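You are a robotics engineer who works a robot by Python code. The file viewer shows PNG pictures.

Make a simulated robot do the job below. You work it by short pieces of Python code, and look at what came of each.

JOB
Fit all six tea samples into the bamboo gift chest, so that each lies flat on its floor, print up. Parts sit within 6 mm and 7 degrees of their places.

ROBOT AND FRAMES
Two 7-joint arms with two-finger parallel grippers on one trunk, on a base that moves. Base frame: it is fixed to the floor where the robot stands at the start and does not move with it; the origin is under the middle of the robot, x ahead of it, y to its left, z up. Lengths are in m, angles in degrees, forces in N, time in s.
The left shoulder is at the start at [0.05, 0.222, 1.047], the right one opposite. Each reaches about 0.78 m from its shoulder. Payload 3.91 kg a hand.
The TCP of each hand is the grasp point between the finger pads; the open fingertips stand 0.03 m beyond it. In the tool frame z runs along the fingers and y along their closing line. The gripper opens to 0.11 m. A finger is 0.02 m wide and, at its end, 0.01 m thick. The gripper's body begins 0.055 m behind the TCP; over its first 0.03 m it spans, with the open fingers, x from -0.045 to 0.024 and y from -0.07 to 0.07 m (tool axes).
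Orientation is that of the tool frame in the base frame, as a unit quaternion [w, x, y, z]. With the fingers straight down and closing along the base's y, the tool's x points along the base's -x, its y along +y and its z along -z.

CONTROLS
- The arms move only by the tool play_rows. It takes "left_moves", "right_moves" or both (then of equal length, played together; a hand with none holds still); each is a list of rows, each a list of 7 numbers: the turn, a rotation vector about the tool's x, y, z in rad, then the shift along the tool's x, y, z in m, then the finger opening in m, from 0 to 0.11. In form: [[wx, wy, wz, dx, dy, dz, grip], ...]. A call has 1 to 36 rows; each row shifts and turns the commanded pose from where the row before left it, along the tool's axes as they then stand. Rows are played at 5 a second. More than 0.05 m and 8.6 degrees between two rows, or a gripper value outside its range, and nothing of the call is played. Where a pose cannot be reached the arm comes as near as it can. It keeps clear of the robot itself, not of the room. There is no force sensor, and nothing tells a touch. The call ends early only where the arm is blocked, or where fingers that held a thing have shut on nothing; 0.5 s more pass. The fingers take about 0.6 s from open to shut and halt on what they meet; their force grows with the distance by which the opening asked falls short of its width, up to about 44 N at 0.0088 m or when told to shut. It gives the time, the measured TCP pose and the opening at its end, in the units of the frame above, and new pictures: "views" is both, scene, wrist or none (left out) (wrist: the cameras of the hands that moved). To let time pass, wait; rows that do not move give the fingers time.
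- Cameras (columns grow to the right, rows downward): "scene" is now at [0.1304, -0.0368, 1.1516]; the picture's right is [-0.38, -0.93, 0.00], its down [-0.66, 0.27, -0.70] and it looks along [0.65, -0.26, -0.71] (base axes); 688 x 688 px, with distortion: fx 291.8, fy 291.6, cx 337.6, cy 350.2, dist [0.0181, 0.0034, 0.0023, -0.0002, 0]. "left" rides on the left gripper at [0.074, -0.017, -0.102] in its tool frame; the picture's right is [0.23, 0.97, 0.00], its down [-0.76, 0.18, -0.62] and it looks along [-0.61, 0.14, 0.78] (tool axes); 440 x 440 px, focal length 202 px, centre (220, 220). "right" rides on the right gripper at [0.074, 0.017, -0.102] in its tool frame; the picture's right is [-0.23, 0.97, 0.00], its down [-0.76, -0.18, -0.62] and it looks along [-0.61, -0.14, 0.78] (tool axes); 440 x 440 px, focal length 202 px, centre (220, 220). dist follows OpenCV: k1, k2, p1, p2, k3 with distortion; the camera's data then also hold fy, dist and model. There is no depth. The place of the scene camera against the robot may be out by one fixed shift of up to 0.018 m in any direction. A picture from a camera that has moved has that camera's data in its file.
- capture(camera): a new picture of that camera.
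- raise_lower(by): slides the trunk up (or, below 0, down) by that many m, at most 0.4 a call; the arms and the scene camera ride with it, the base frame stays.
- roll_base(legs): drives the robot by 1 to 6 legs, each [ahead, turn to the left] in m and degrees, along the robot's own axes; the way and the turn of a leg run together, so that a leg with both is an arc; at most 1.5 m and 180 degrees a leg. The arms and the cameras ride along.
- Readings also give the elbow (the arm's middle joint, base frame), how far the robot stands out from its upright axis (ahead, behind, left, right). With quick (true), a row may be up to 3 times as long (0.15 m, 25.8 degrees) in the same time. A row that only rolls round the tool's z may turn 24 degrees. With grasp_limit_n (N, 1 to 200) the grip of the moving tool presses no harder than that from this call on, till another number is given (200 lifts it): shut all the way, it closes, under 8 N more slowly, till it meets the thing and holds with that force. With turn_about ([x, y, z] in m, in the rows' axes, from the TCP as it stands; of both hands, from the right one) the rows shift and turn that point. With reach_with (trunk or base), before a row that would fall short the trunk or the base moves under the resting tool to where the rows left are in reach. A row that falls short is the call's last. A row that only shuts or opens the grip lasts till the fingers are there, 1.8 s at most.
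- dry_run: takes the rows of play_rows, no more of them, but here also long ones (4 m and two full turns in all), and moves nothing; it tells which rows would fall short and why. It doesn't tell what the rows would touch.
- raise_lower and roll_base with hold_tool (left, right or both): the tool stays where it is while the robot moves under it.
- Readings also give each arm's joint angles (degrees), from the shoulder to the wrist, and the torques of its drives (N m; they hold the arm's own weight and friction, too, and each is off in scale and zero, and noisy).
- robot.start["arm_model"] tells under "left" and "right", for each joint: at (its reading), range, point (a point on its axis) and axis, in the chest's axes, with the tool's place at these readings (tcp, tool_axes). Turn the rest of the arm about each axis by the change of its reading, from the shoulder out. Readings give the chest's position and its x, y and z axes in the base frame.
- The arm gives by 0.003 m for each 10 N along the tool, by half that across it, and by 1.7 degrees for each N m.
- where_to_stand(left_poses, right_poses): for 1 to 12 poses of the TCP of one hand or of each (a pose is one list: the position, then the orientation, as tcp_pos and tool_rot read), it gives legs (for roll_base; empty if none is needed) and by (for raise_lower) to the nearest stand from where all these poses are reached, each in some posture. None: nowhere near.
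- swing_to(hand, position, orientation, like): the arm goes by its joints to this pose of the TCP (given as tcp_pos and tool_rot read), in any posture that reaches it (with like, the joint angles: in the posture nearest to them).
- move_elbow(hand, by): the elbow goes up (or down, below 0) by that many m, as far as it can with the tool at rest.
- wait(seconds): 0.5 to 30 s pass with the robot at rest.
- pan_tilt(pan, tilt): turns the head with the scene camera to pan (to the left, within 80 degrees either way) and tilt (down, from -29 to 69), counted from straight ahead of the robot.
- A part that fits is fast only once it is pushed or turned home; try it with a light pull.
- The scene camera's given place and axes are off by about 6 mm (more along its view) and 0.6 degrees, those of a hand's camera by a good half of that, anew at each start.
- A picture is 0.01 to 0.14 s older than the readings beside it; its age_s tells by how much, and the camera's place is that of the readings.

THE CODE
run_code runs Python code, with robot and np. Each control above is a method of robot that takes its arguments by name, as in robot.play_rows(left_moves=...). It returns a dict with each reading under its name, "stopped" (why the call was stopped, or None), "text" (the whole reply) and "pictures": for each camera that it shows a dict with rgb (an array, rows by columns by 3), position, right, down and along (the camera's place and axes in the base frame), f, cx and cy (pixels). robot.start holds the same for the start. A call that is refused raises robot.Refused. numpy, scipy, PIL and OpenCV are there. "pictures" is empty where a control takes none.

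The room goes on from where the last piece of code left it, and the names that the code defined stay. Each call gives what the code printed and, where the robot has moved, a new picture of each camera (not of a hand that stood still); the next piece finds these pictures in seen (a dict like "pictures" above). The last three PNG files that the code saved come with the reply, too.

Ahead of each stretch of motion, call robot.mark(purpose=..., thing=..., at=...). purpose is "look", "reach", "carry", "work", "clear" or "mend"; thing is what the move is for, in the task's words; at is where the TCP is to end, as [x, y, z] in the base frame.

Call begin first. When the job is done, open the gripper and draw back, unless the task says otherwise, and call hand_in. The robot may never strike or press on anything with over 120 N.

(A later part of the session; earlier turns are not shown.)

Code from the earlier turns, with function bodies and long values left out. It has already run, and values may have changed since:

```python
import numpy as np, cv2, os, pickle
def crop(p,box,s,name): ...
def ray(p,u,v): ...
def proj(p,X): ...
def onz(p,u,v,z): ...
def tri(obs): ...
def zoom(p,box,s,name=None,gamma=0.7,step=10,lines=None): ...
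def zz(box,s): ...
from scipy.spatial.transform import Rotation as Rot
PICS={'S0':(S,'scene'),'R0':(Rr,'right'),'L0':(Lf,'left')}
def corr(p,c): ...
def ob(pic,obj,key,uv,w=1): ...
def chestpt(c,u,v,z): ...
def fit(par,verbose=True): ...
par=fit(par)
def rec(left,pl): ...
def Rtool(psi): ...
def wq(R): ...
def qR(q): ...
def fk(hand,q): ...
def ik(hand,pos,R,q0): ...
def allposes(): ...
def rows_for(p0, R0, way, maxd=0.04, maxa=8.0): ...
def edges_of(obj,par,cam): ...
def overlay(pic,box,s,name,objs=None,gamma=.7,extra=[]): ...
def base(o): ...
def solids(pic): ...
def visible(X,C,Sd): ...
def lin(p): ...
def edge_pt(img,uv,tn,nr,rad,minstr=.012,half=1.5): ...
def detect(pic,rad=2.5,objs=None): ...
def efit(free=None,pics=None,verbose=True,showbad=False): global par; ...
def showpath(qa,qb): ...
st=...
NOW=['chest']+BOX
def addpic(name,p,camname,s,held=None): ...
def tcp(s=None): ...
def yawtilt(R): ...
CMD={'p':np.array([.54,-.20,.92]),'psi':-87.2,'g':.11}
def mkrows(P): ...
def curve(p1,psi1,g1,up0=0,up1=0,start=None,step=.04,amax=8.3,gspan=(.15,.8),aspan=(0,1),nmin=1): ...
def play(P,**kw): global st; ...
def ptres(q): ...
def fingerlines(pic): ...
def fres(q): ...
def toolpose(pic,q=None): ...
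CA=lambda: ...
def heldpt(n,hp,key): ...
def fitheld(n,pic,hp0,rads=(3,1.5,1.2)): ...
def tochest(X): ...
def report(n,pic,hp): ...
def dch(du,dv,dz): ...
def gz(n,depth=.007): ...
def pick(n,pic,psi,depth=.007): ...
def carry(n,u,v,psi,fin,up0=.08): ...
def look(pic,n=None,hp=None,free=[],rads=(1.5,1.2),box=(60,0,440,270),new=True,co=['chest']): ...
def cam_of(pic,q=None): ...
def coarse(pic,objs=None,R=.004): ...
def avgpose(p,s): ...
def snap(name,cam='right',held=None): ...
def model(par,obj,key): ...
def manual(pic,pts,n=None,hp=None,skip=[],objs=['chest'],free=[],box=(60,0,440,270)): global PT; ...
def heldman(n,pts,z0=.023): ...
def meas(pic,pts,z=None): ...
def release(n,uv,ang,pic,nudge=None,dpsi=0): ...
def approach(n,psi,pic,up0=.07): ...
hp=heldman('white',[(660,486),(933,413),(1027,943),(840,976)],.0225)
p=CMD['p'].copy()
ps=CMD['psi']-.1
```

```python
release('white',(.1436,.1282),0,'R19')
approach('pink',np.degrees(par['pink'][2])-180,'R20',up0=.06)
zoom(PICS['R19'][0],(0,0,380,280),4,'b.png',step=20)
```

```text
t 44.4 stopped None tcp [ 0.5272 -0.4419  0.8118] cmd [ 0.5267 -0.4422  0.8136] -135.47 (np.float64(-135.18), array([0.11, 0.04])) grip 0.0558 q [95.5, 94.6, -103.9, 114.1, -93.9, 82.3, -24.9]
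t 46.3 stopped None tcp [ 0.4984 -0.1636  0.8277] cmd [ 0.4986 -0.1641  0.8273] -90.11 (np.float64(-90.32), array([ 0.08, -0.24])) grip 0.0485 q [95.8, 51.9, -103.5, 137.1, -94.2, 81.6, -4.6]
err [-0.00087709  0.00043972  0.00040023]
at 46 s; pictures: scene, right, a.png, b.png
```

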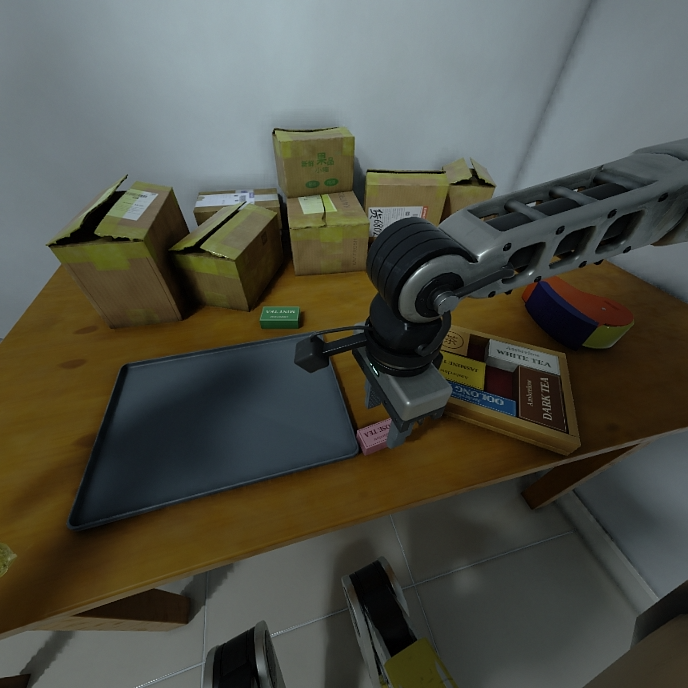

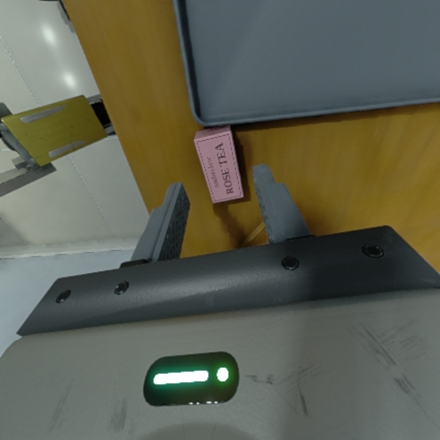

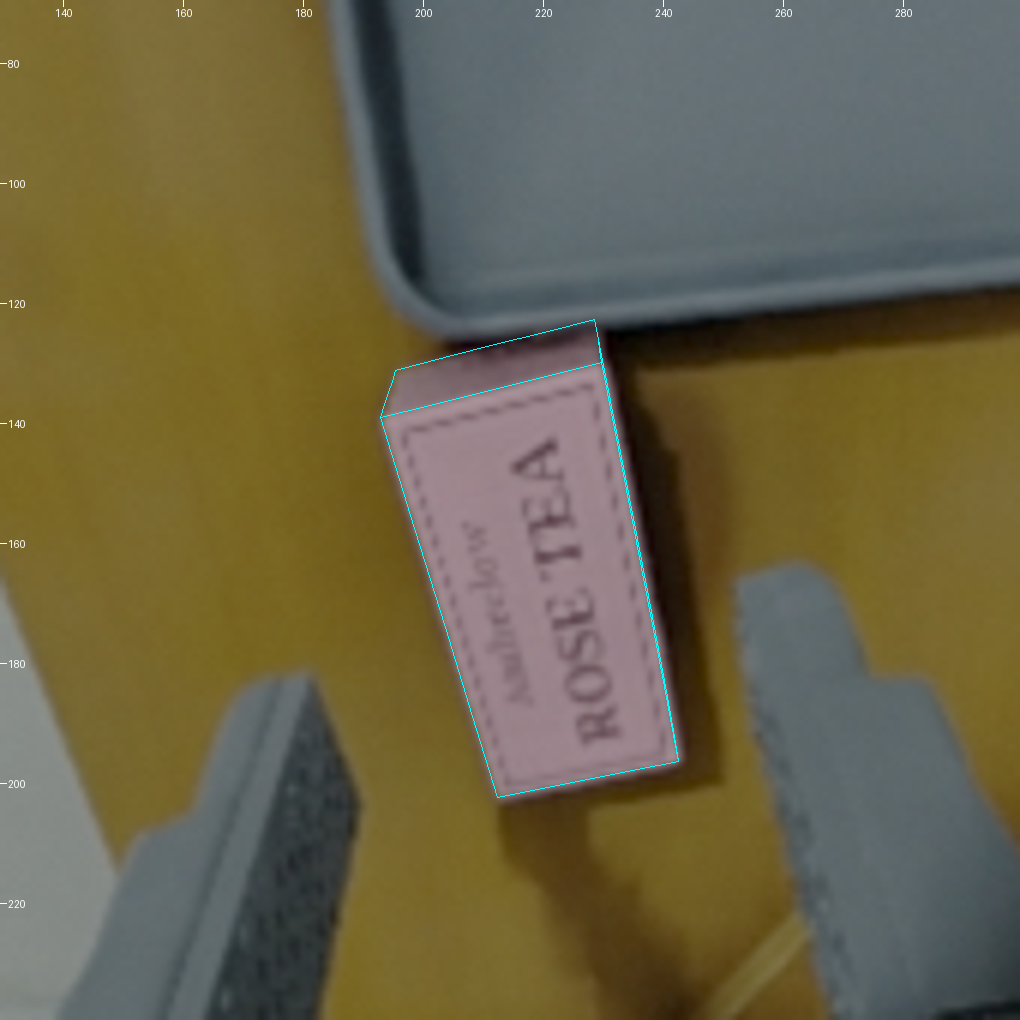

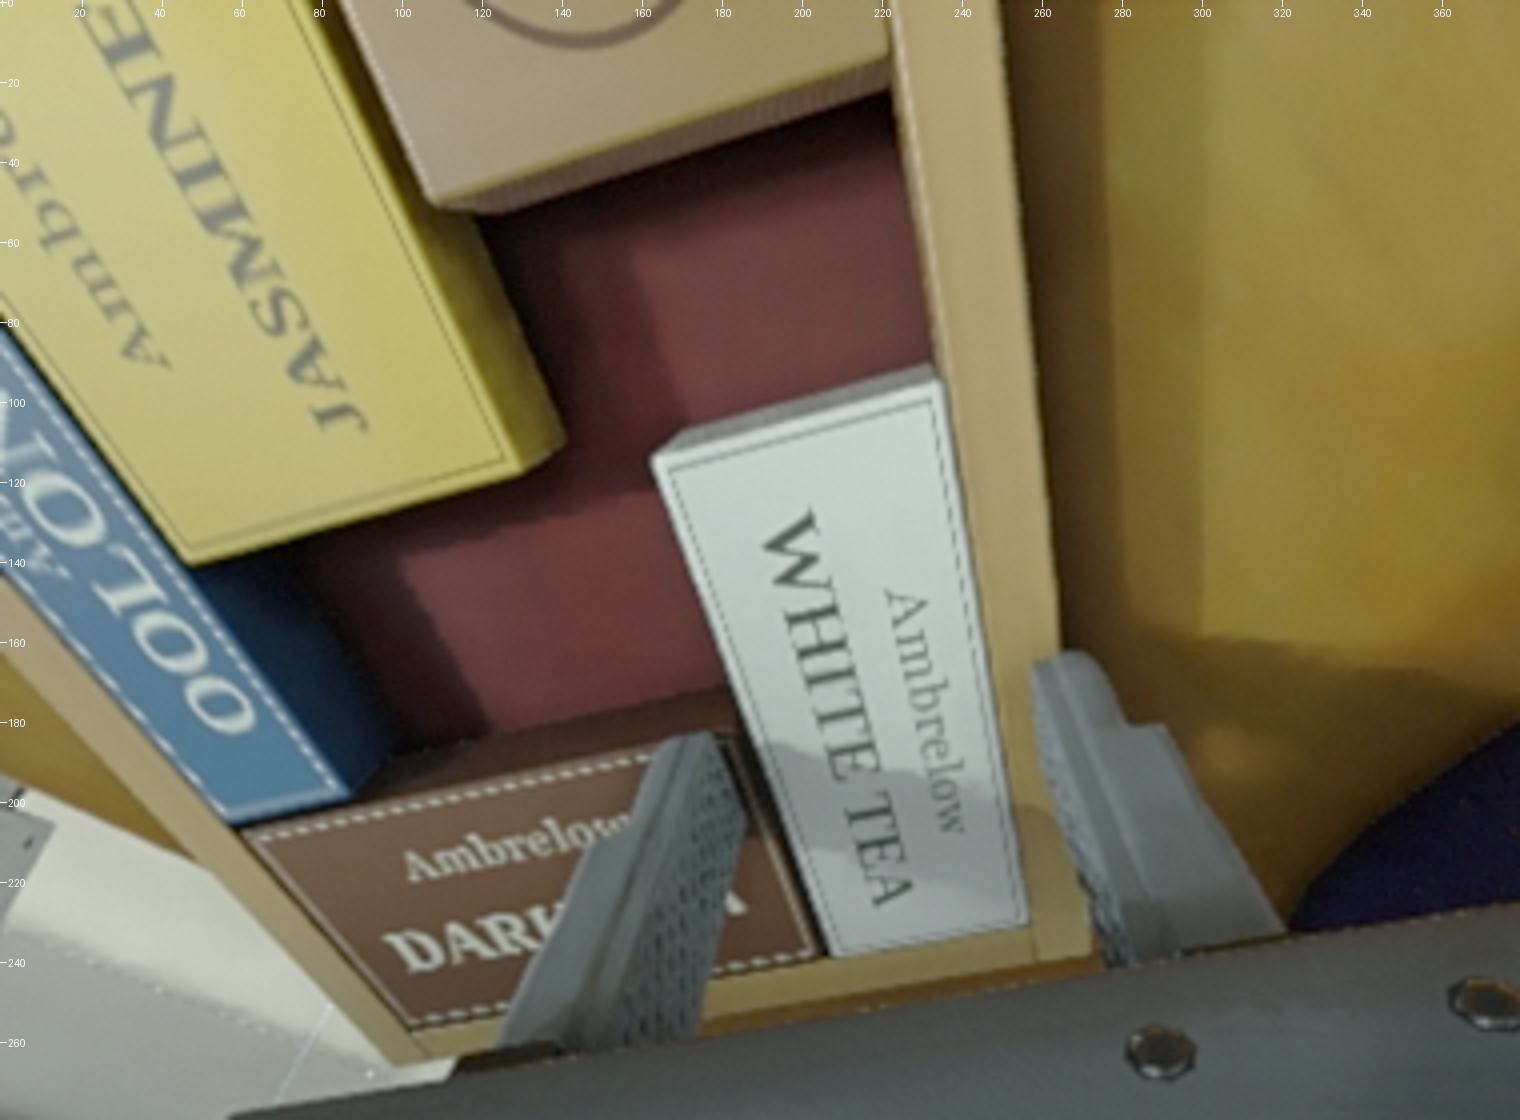

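```python
pick('pink','R20',np.degrees(par['pink'][2])-180)
carry('pink',.076,.1188,CA()-90,(.075,.1198),up0=.09)
snap('R21',held=(-.032,.032,-.016,.016,.022,.045));zoom(PICS['R21'][0],(0,0,380,280),4,'a.png',step=20)
```

```text
t 48.4 stopped None tcp [ 0.4999 -0.1651  0.7946] cmd [ 0.4992 -0.1644  0.794 ] -90.11 (np.float64(-90.32), array([ 0.16, -0.16])) grip 0.0274 q [91.1, 51.6, -106.5, 135.7, -100.9, 78.8, -4.6]
t 52.2 stopped None tcp [ 0.5709 -0.386   0.8321] cmd [ 0.5696 -0.3867  0.832 ] -225.37 (np.float64(134.57), array([-0.03, -0.36])) grip 0.0274 q [93.0, 82.6, -98.3, 113.1, -91.9, 85.2, 76.2]
at 52 s; pictures: scene, right, a.png
```

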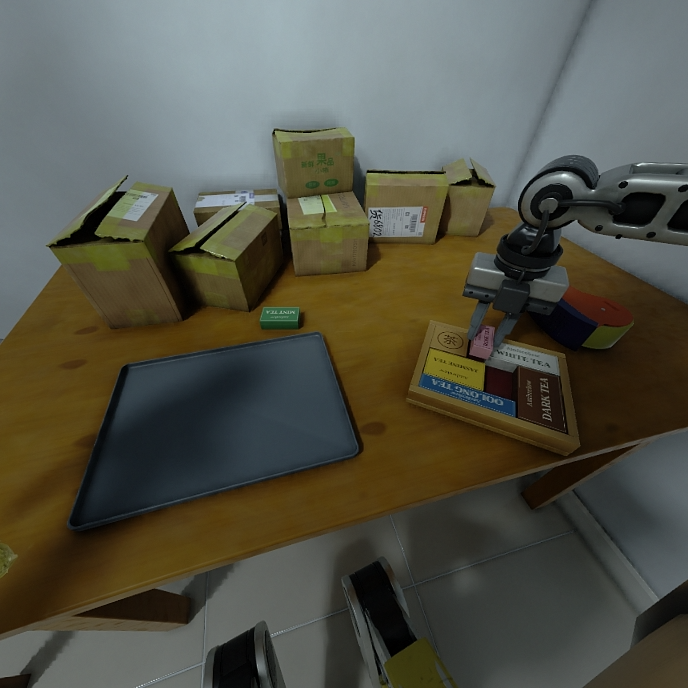

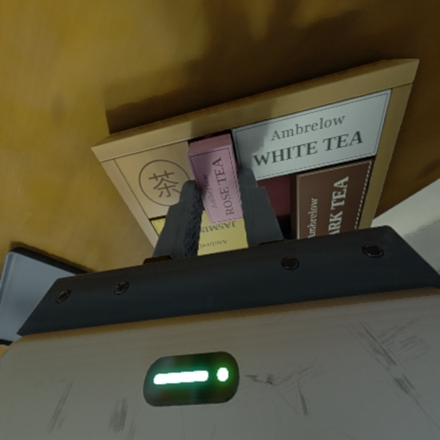

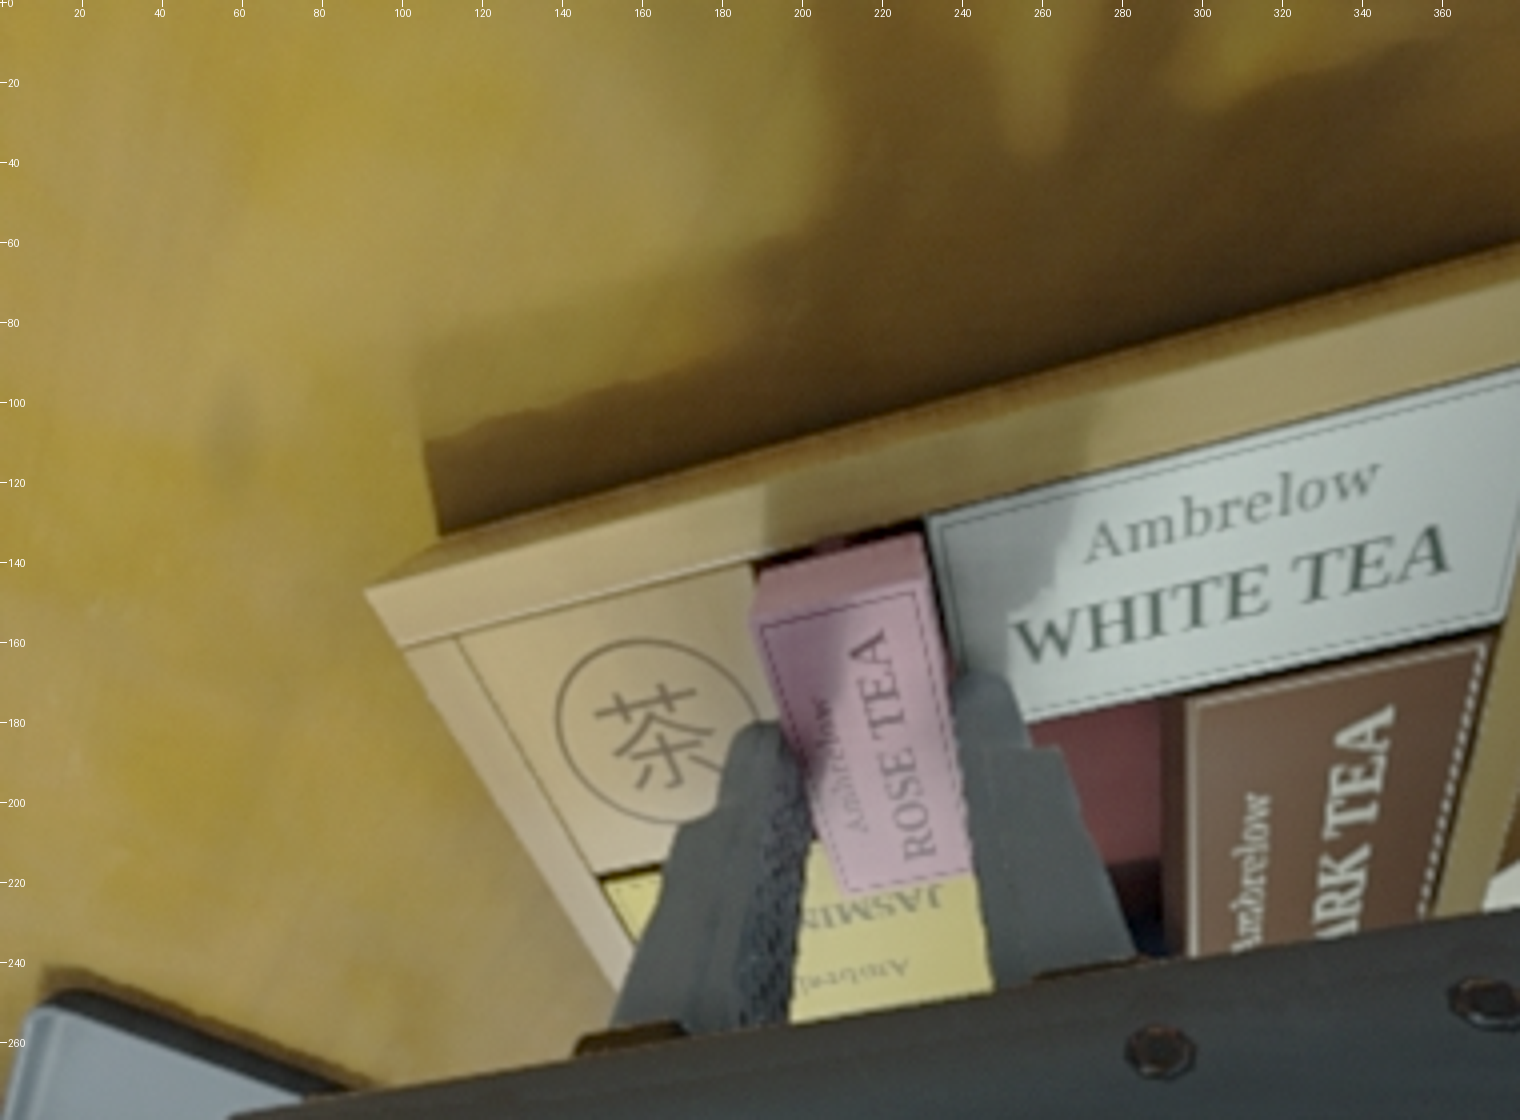

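```python
hp=heldman('pink',[(761,628),(915,591),None,(847,892)],.0232)
hp=fitheld('pink','R21',hp,rads=(1.2,1.))
B=manual('R21',{'oFL':(364,590),'FL':(455,635),'BF':(751,562),'BL':(596,877)},'pink',hp,skip=[],box=(0,0,380,280))
meas('R21',[(925,518),(939,528),(1505,617),(1495,611),(603,883),(1193,704),(1484,647)])
```

```text
held [ 1.  -0.  22.9] [0.08 0.01 0.21] [ 0.1 -0.2 -0.2  0.2  0.2 -0. ]
held [ 1.5  0.5 22.3] [ 0.21 -0.45 -0.02] rms 0.25 [12, 30, 9, 22]
pt res [-0.6 -0.4  0.7  0.4  0.2  0.3 -0.4 -0.5]
tool [ 0.5706 -0.3872  0.8319] err [ 1.  -0.5 -0.1] (np.float64(134.46), array([-0.01, -0.37])) tips over floor 42.3
bottom corners mm
 [[ 62.1  92.3  28.7]
 [ 62.2 150.5  28.5]
 [ 90.4 150.4  28.5]
 [ 90.3  92.2  28.7]] centre [ 76.2 121.4  28.6]
d_R21 [-0.0002 -0.0002 -0.0001  0.0008 -0.0017  0.0019] +- [0.0002 0.0001 0.0001 0.0013 0.0012 0.0009]
rms 0.5573591467431329
tool [ 0.5705 -0.387   0.832 ] err [ 1.  -0.3  0. ] (np.float64(134.33), array([ 0.01, -0.39])) tips over floor 42.4
bottom corners mm
 [[ 61.9  92.2  28.8]
 [ 62.2 150.4  28.6]
 [ 90.4 150.3  28.6]
 [ 90.1  92.1  28.8]] centre [ 76.2 121.3  28.7]
chest NR FR 16 0.2
chest FR BF 19 -0.1
chest oNR oFR 16 -0.0
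chest oFR oFL 22 0.1
chest oFL oNL 10 -0.1
(925, 518) [ 91.6 150.6  21.4]
(939, 528) [ 93.7 148.4  21.4]
(1505, 617) [195.3 107.7  21.4]
(1495, 611) [193.2 109.4  21.4]
(603, 883) [ 1.1 88.7 21.4]
(1193, 704) [137.5 103.2  21.4]
(1484, 647) [192.7 102.3  21.4]
at 52 s; pictures: a.png
```

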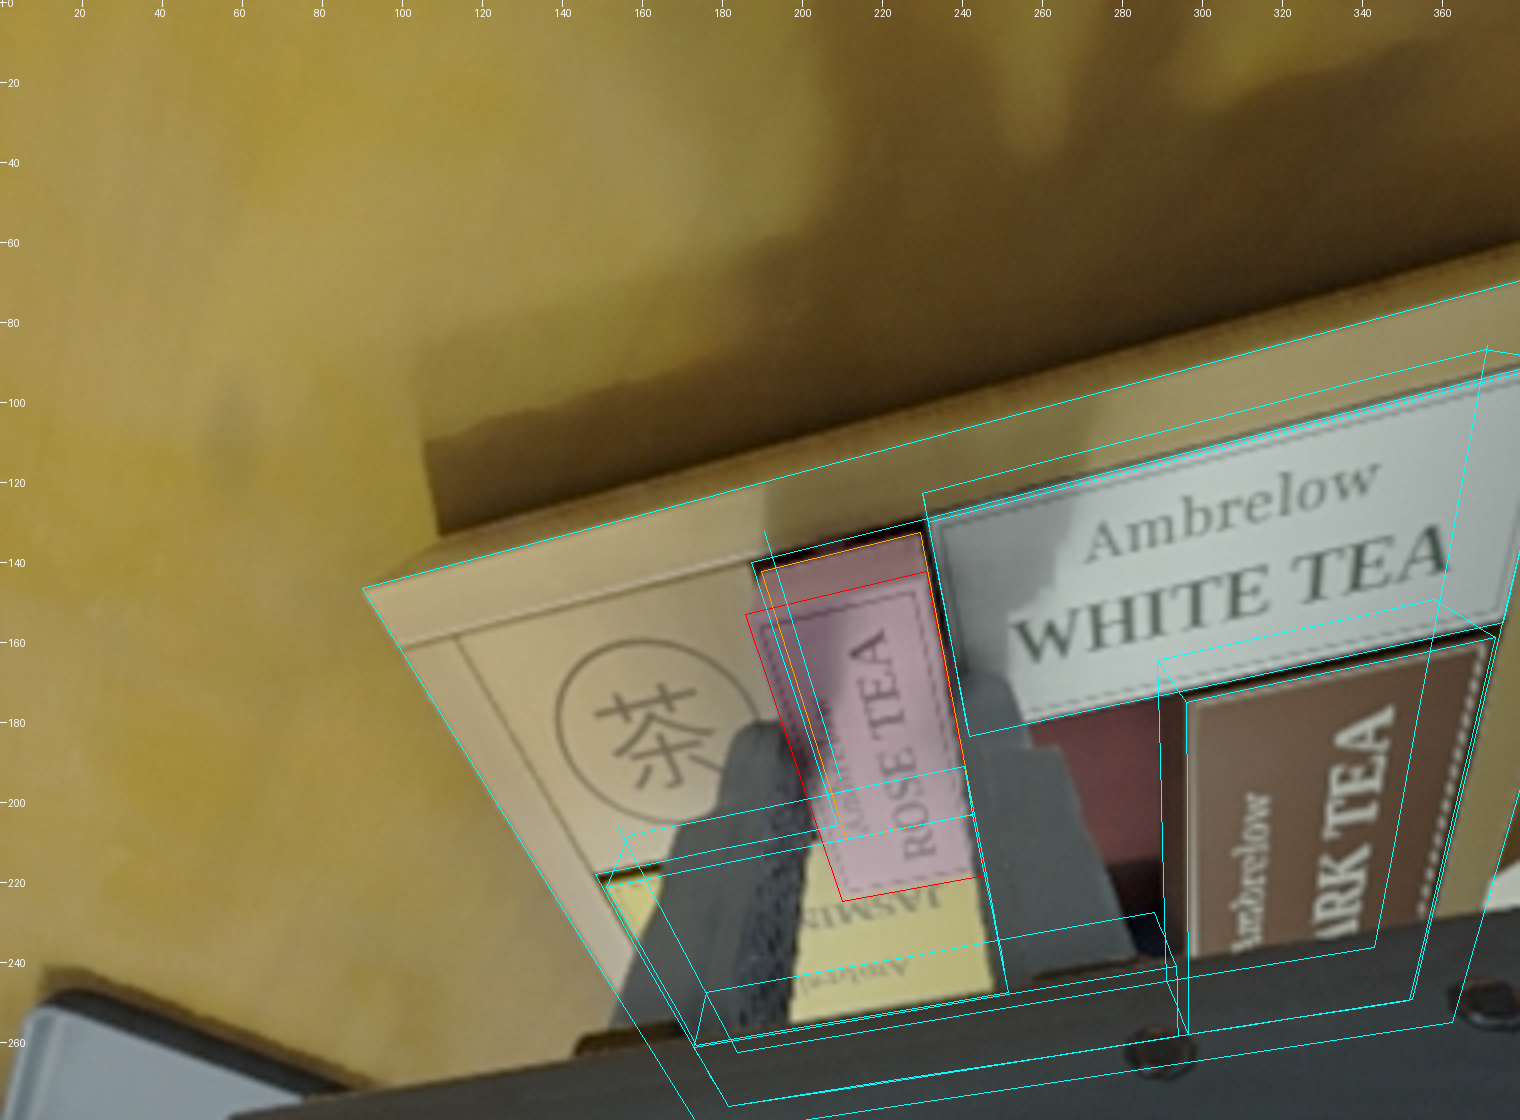

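```python
p=CMD['p'].copy();ps=CMD['psi']+.1
play([[*(p+dch(-.3,-1.9,-3.5)),ps,0],[*(p+dch(-.3,-1.9,-12)),ps,0],[*(p+dch(-1.2,-1.7,-19.3)),ps,0]])
snap('R22',held=(-.032,.032,-.016,.016,.022,.045));zoom(PICS['R22'][0],(0,0,380,280),4,'a.png',step=20)
```

```text
t 53.3 stopped None tcp [ 0.5691 -0.3845  0.8132] cmd [ 0.5692 -0.3846  0.8127] -225.27 (np.float64(134.61), array([0.09, 0.21])) grip 0.0274 q [90.6, 82.3, -99.4, 112.8, -93.3, 81.7, 76.1]
at 53 s; pictures: scene, right, a.png
```

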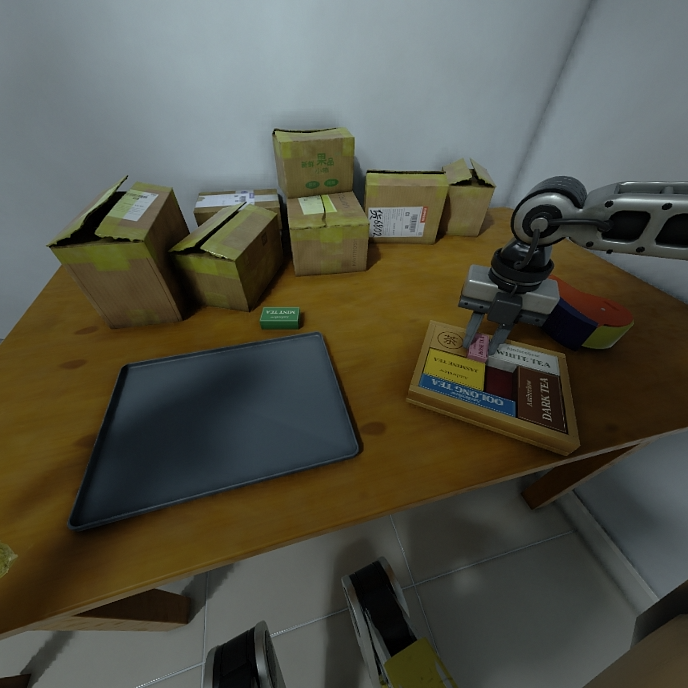

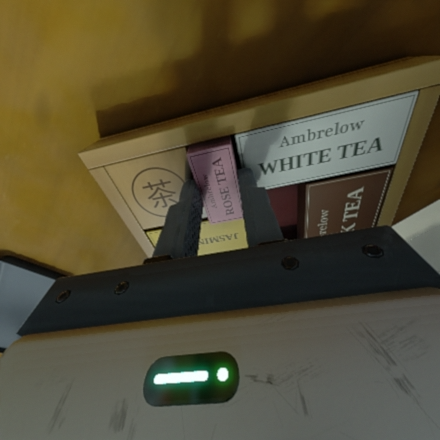

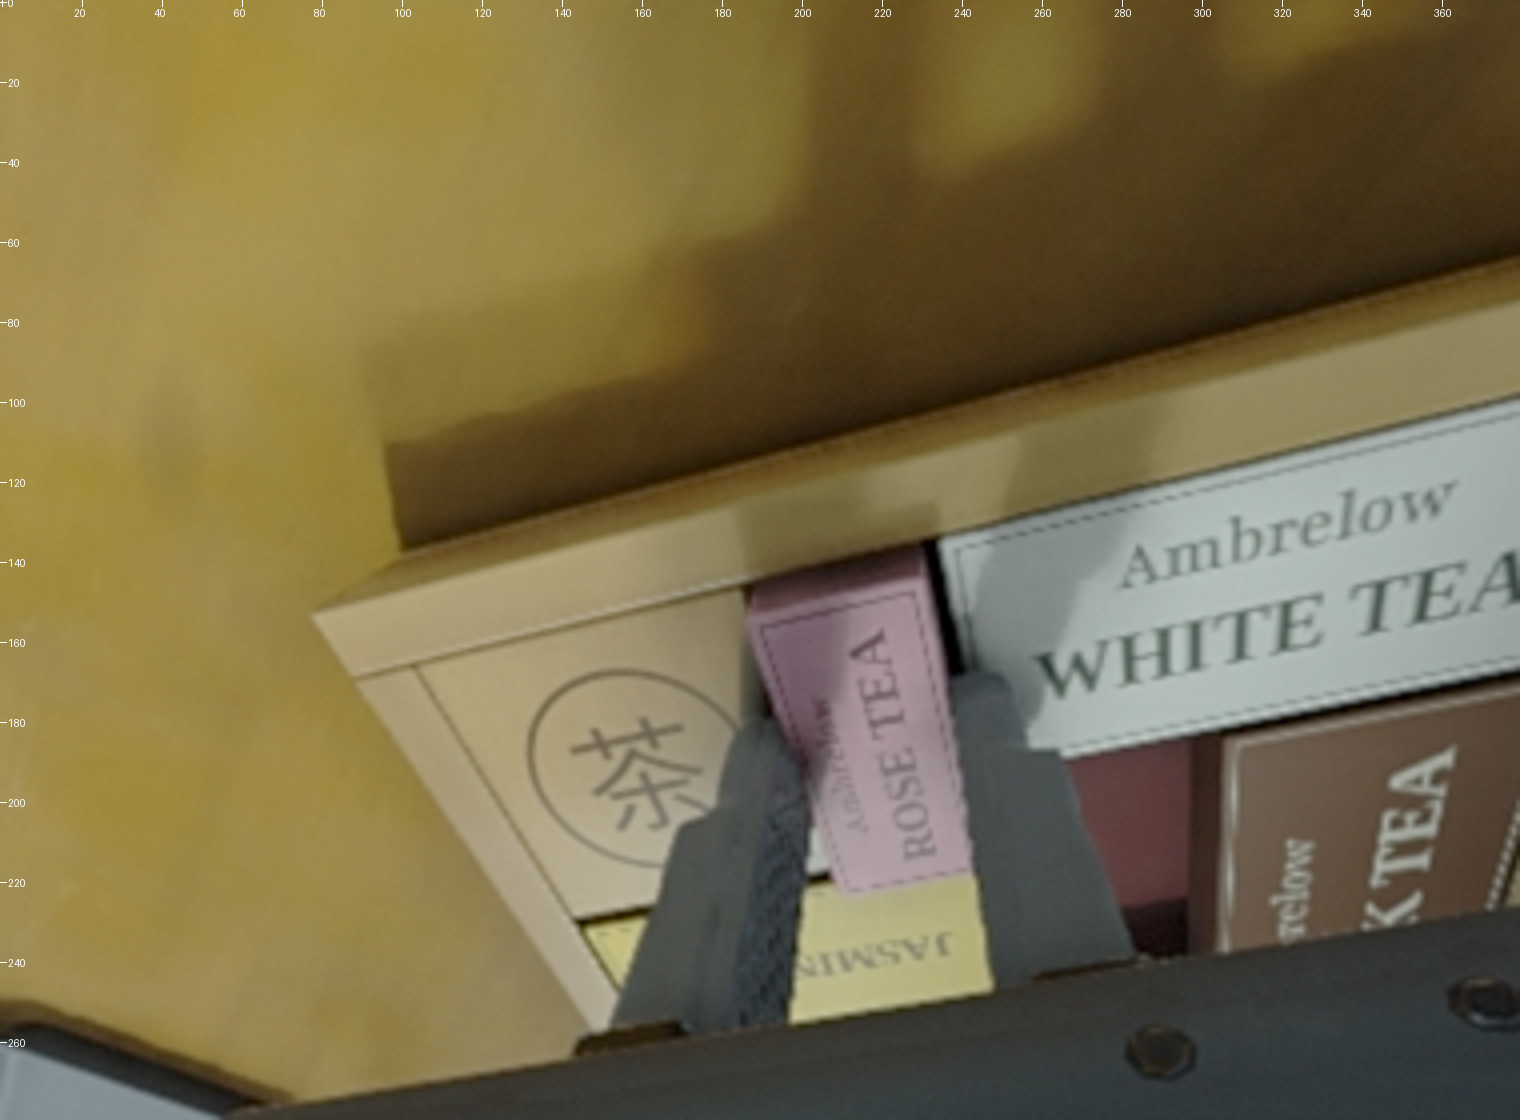

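```python
snap('S22','scene');c=cam_of('S22');zt=par['zt'][0];g=par['green']
def ingreen(X): return (Rot.from_euler('z',-g[2]).apply(X-[g[0],g[1],0])*1000).round(0)
a=onz(c,249,310.5,zt);b=onz(c,283,264,zt);print(a,b,ingreen(a),ingreen(b))
a2=onz(cam_of('R16'),423,46,zt);print(a2,ingreen(a2))
Ls=[(np.array([a,a+[0,0,.12],b+[0,0,.12],b,a]),'cyan')]
zoom(c,(160,180,320,340),6,'a.png',lines=Ls)
zoom(cam_of('R16'),(300,0,440,200),5,'b.png',lines=[(np.array([a+[0,0,.02],a,a+(b-a)*.2]),'cyan')])
print(robot.dry_run(right_moves=mkrows(curve([*g[:2],gz('green')],np.degrees(g[2])-360,.06,up0=.07,up1=.08)))['text'])
```

```text
[ 0.85767641 -0.0492779   0.74984408] [ 1.0148501  -0.16434667  0.74984408] [ 71. -36. 750.] [  23. -225.  750.]
[ 0.85418244 -0.05217583  0.74984408] [ 67. -34. 750.]
every row is in reach
at 53 s; pictures: scene, a.png, b.png
```

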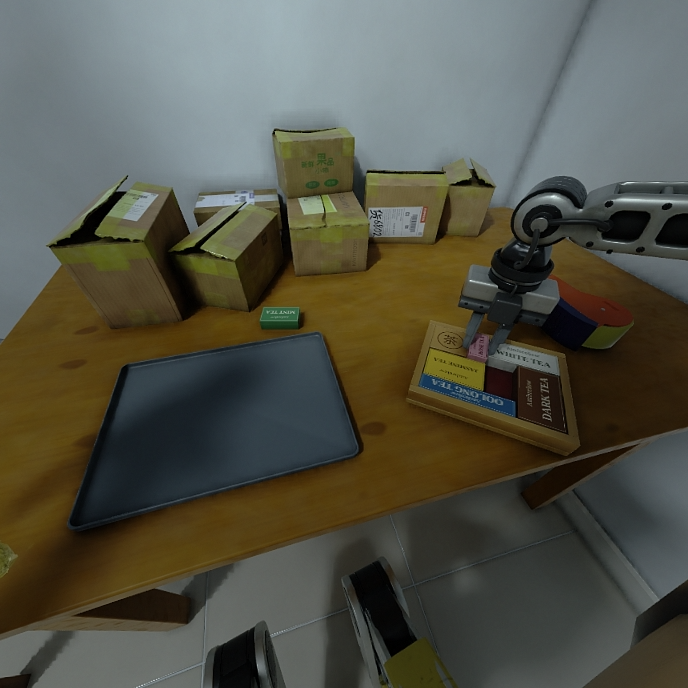

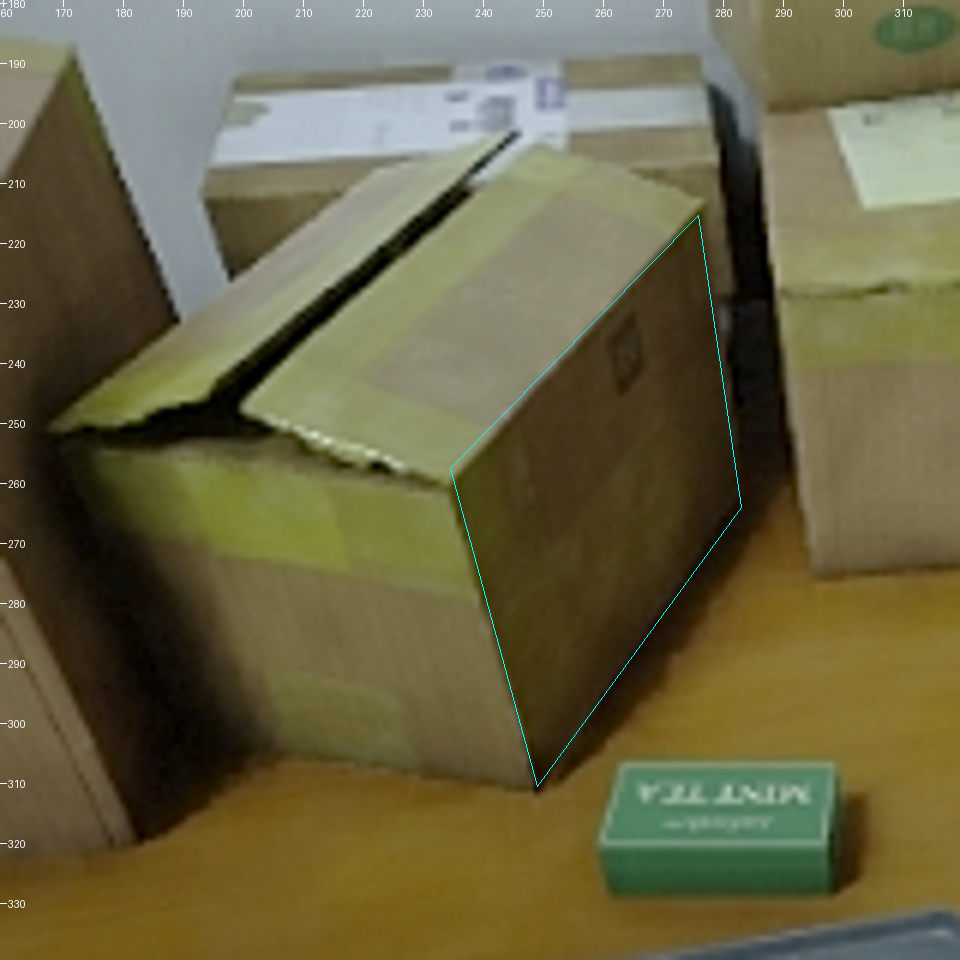

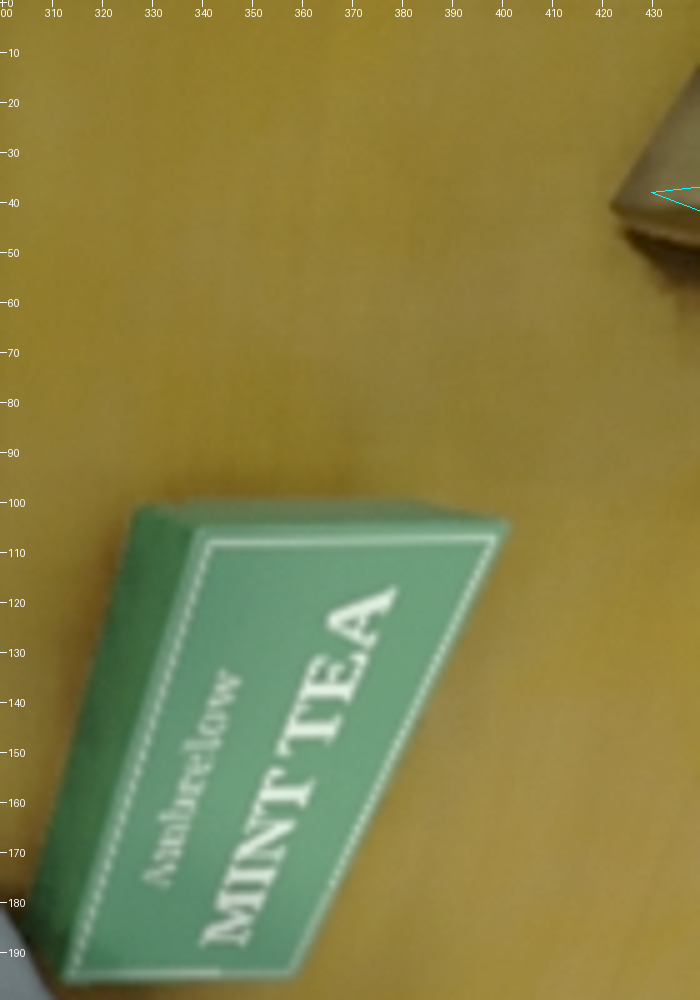

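```python
release('pink',(.075,.1195),np.pi/2,'R23')
g=par['green'];off=-.003*np.array([np.cos(g[2]),np.sin(g[2])]);psg=np.degrees(g[2])-360
robot.mark(purpose="reach",thing="mint tea sample",at=[float(x) for x in [*(g[:2]+off),gz('green')]])
play(curve([*(g[:2]+off),gz('green')+.036],psg,.063,up0=.07,up1=.05,step=.045,aspan=(.08,.88)))
snap('R24');print('err',toolpose('R24')[0]-CMD['p']);overlay('R24',(130,70,330,260),6,'a.png',objs=['green'])
```

```text
t 53.8 stopped None tcp [ 0.5691 -0.3846  0.813 ] cmd [ 0.5692 -0.3846  0.8127] -225.27 (np.float64(134.61), array([0.19, 0.17])) grip 0.0404 q [90.6, 82.3, -99.4, 112.8, -93.3, 81.7, 76.1]
t 56.6 stopped None tcp [ 0.7953 -0.1042  0.8284] cmd [ 0.7966 -0.105   0.8303] -291.79 (np.float64(68.14), array([-0.03, -0.16])) grip 0.0637 q [88.9, 10.2, -94.9, 46.0, -87.4, 85.7, 147.8]
err [-0.00203138  0.0012141  -0.00156317]
at 57 s; pictures: scene, right, b.png, a.png
```

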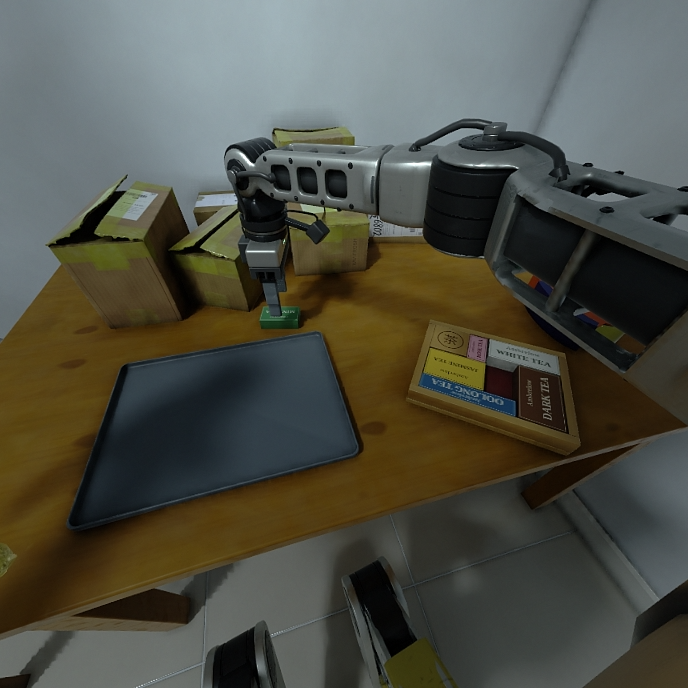

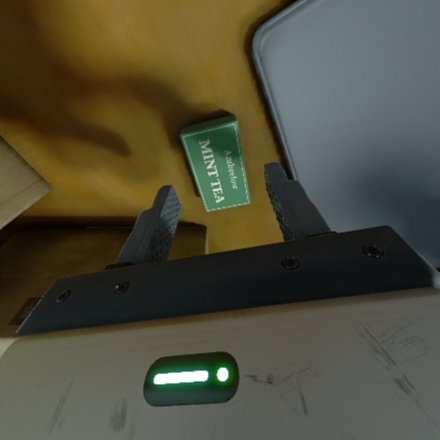

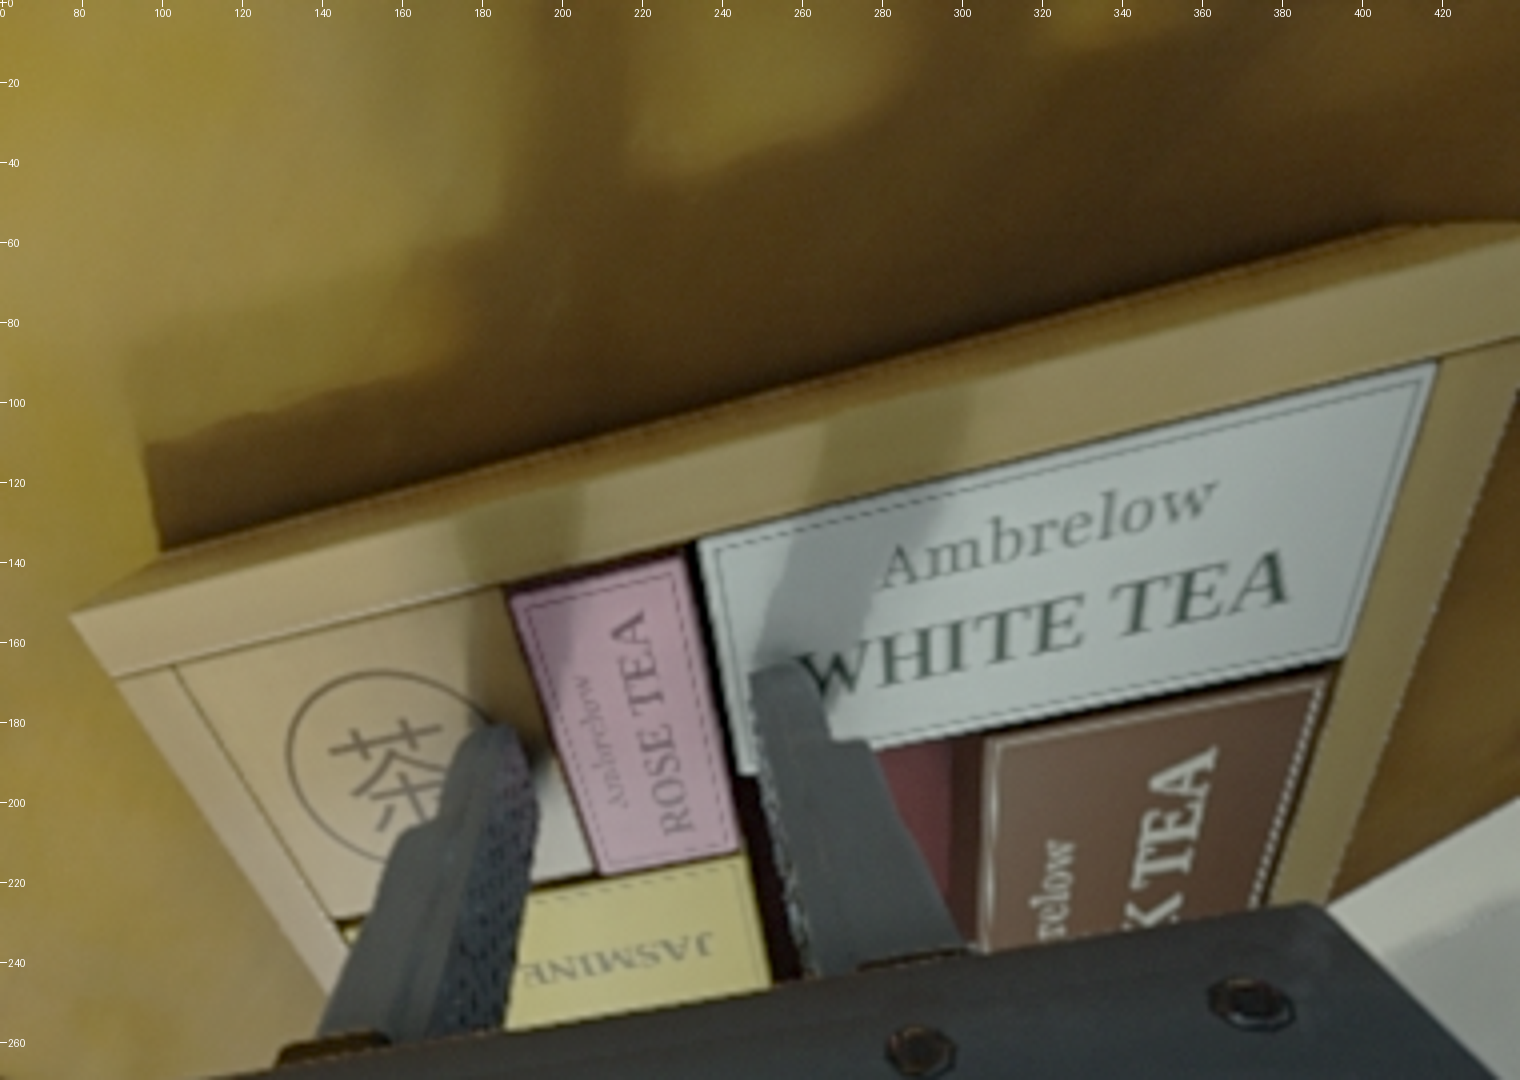

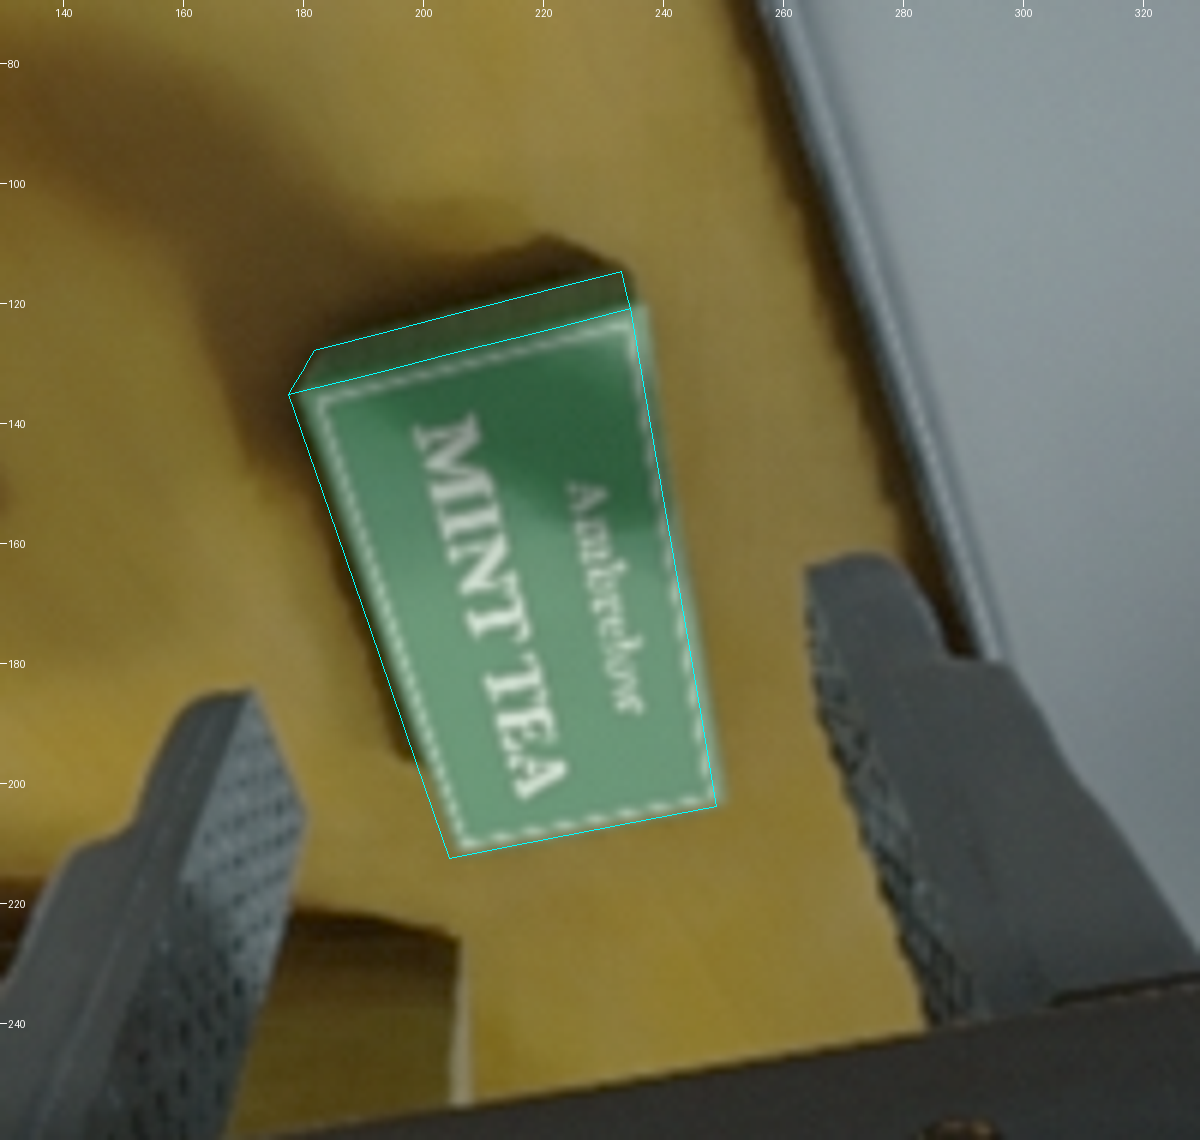

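```python
gp=np.r_[CMD['p'][:2],gz('green')+.0003]
play(curve(gp,psg,.057,nmin=2)+[[*gp,psg,0.]],grasp_limit_n=20)
assert abs(st['right_grip_width']-.043)<.003
NOW.remove('green')
robot.mark(purpose="carry",thing="mint tea sample",at=[float(x) for x in chestpt(par['chest'],.1131,.069,.812)])
play(curve(chestpt(par['chest'],.1131,.069,.832),CA()-90,0,up0=.08,up1=.045,step=.038,aspan=(.15,1)))
snap('R25',held=(-.042,.038,-.023,.023,.022,.045));zoom(PICS['R25'][0],(0,0,380,280),4,'a.png',step=20)
```

```text
t 58.7 stopped None tcp [ 0.7966 -0.1062  0.7942] cmd [ 0.7966 -0.105   0.7946] -291.79 (np.float64(68.14), array([ 0.03, -0.25])) grip 0.0428 q [85.5, 9.6, -95.8, 44.4, -88.6, 82.3, 146.9]
t 61.6 stopped None tcp [ 0.5074 -0.3778  0.8312] cmd [ 0.5082 -0.3773  0.832 ] -225.37 (np.float64(134.72), array([ 0.02, -0.26])) grip 0.0425 q [90.8, 93.4, -96.5, 127.0, -93.7, 85.6, 79.2]
at 62 s; pictures: scene, right, a.png
```

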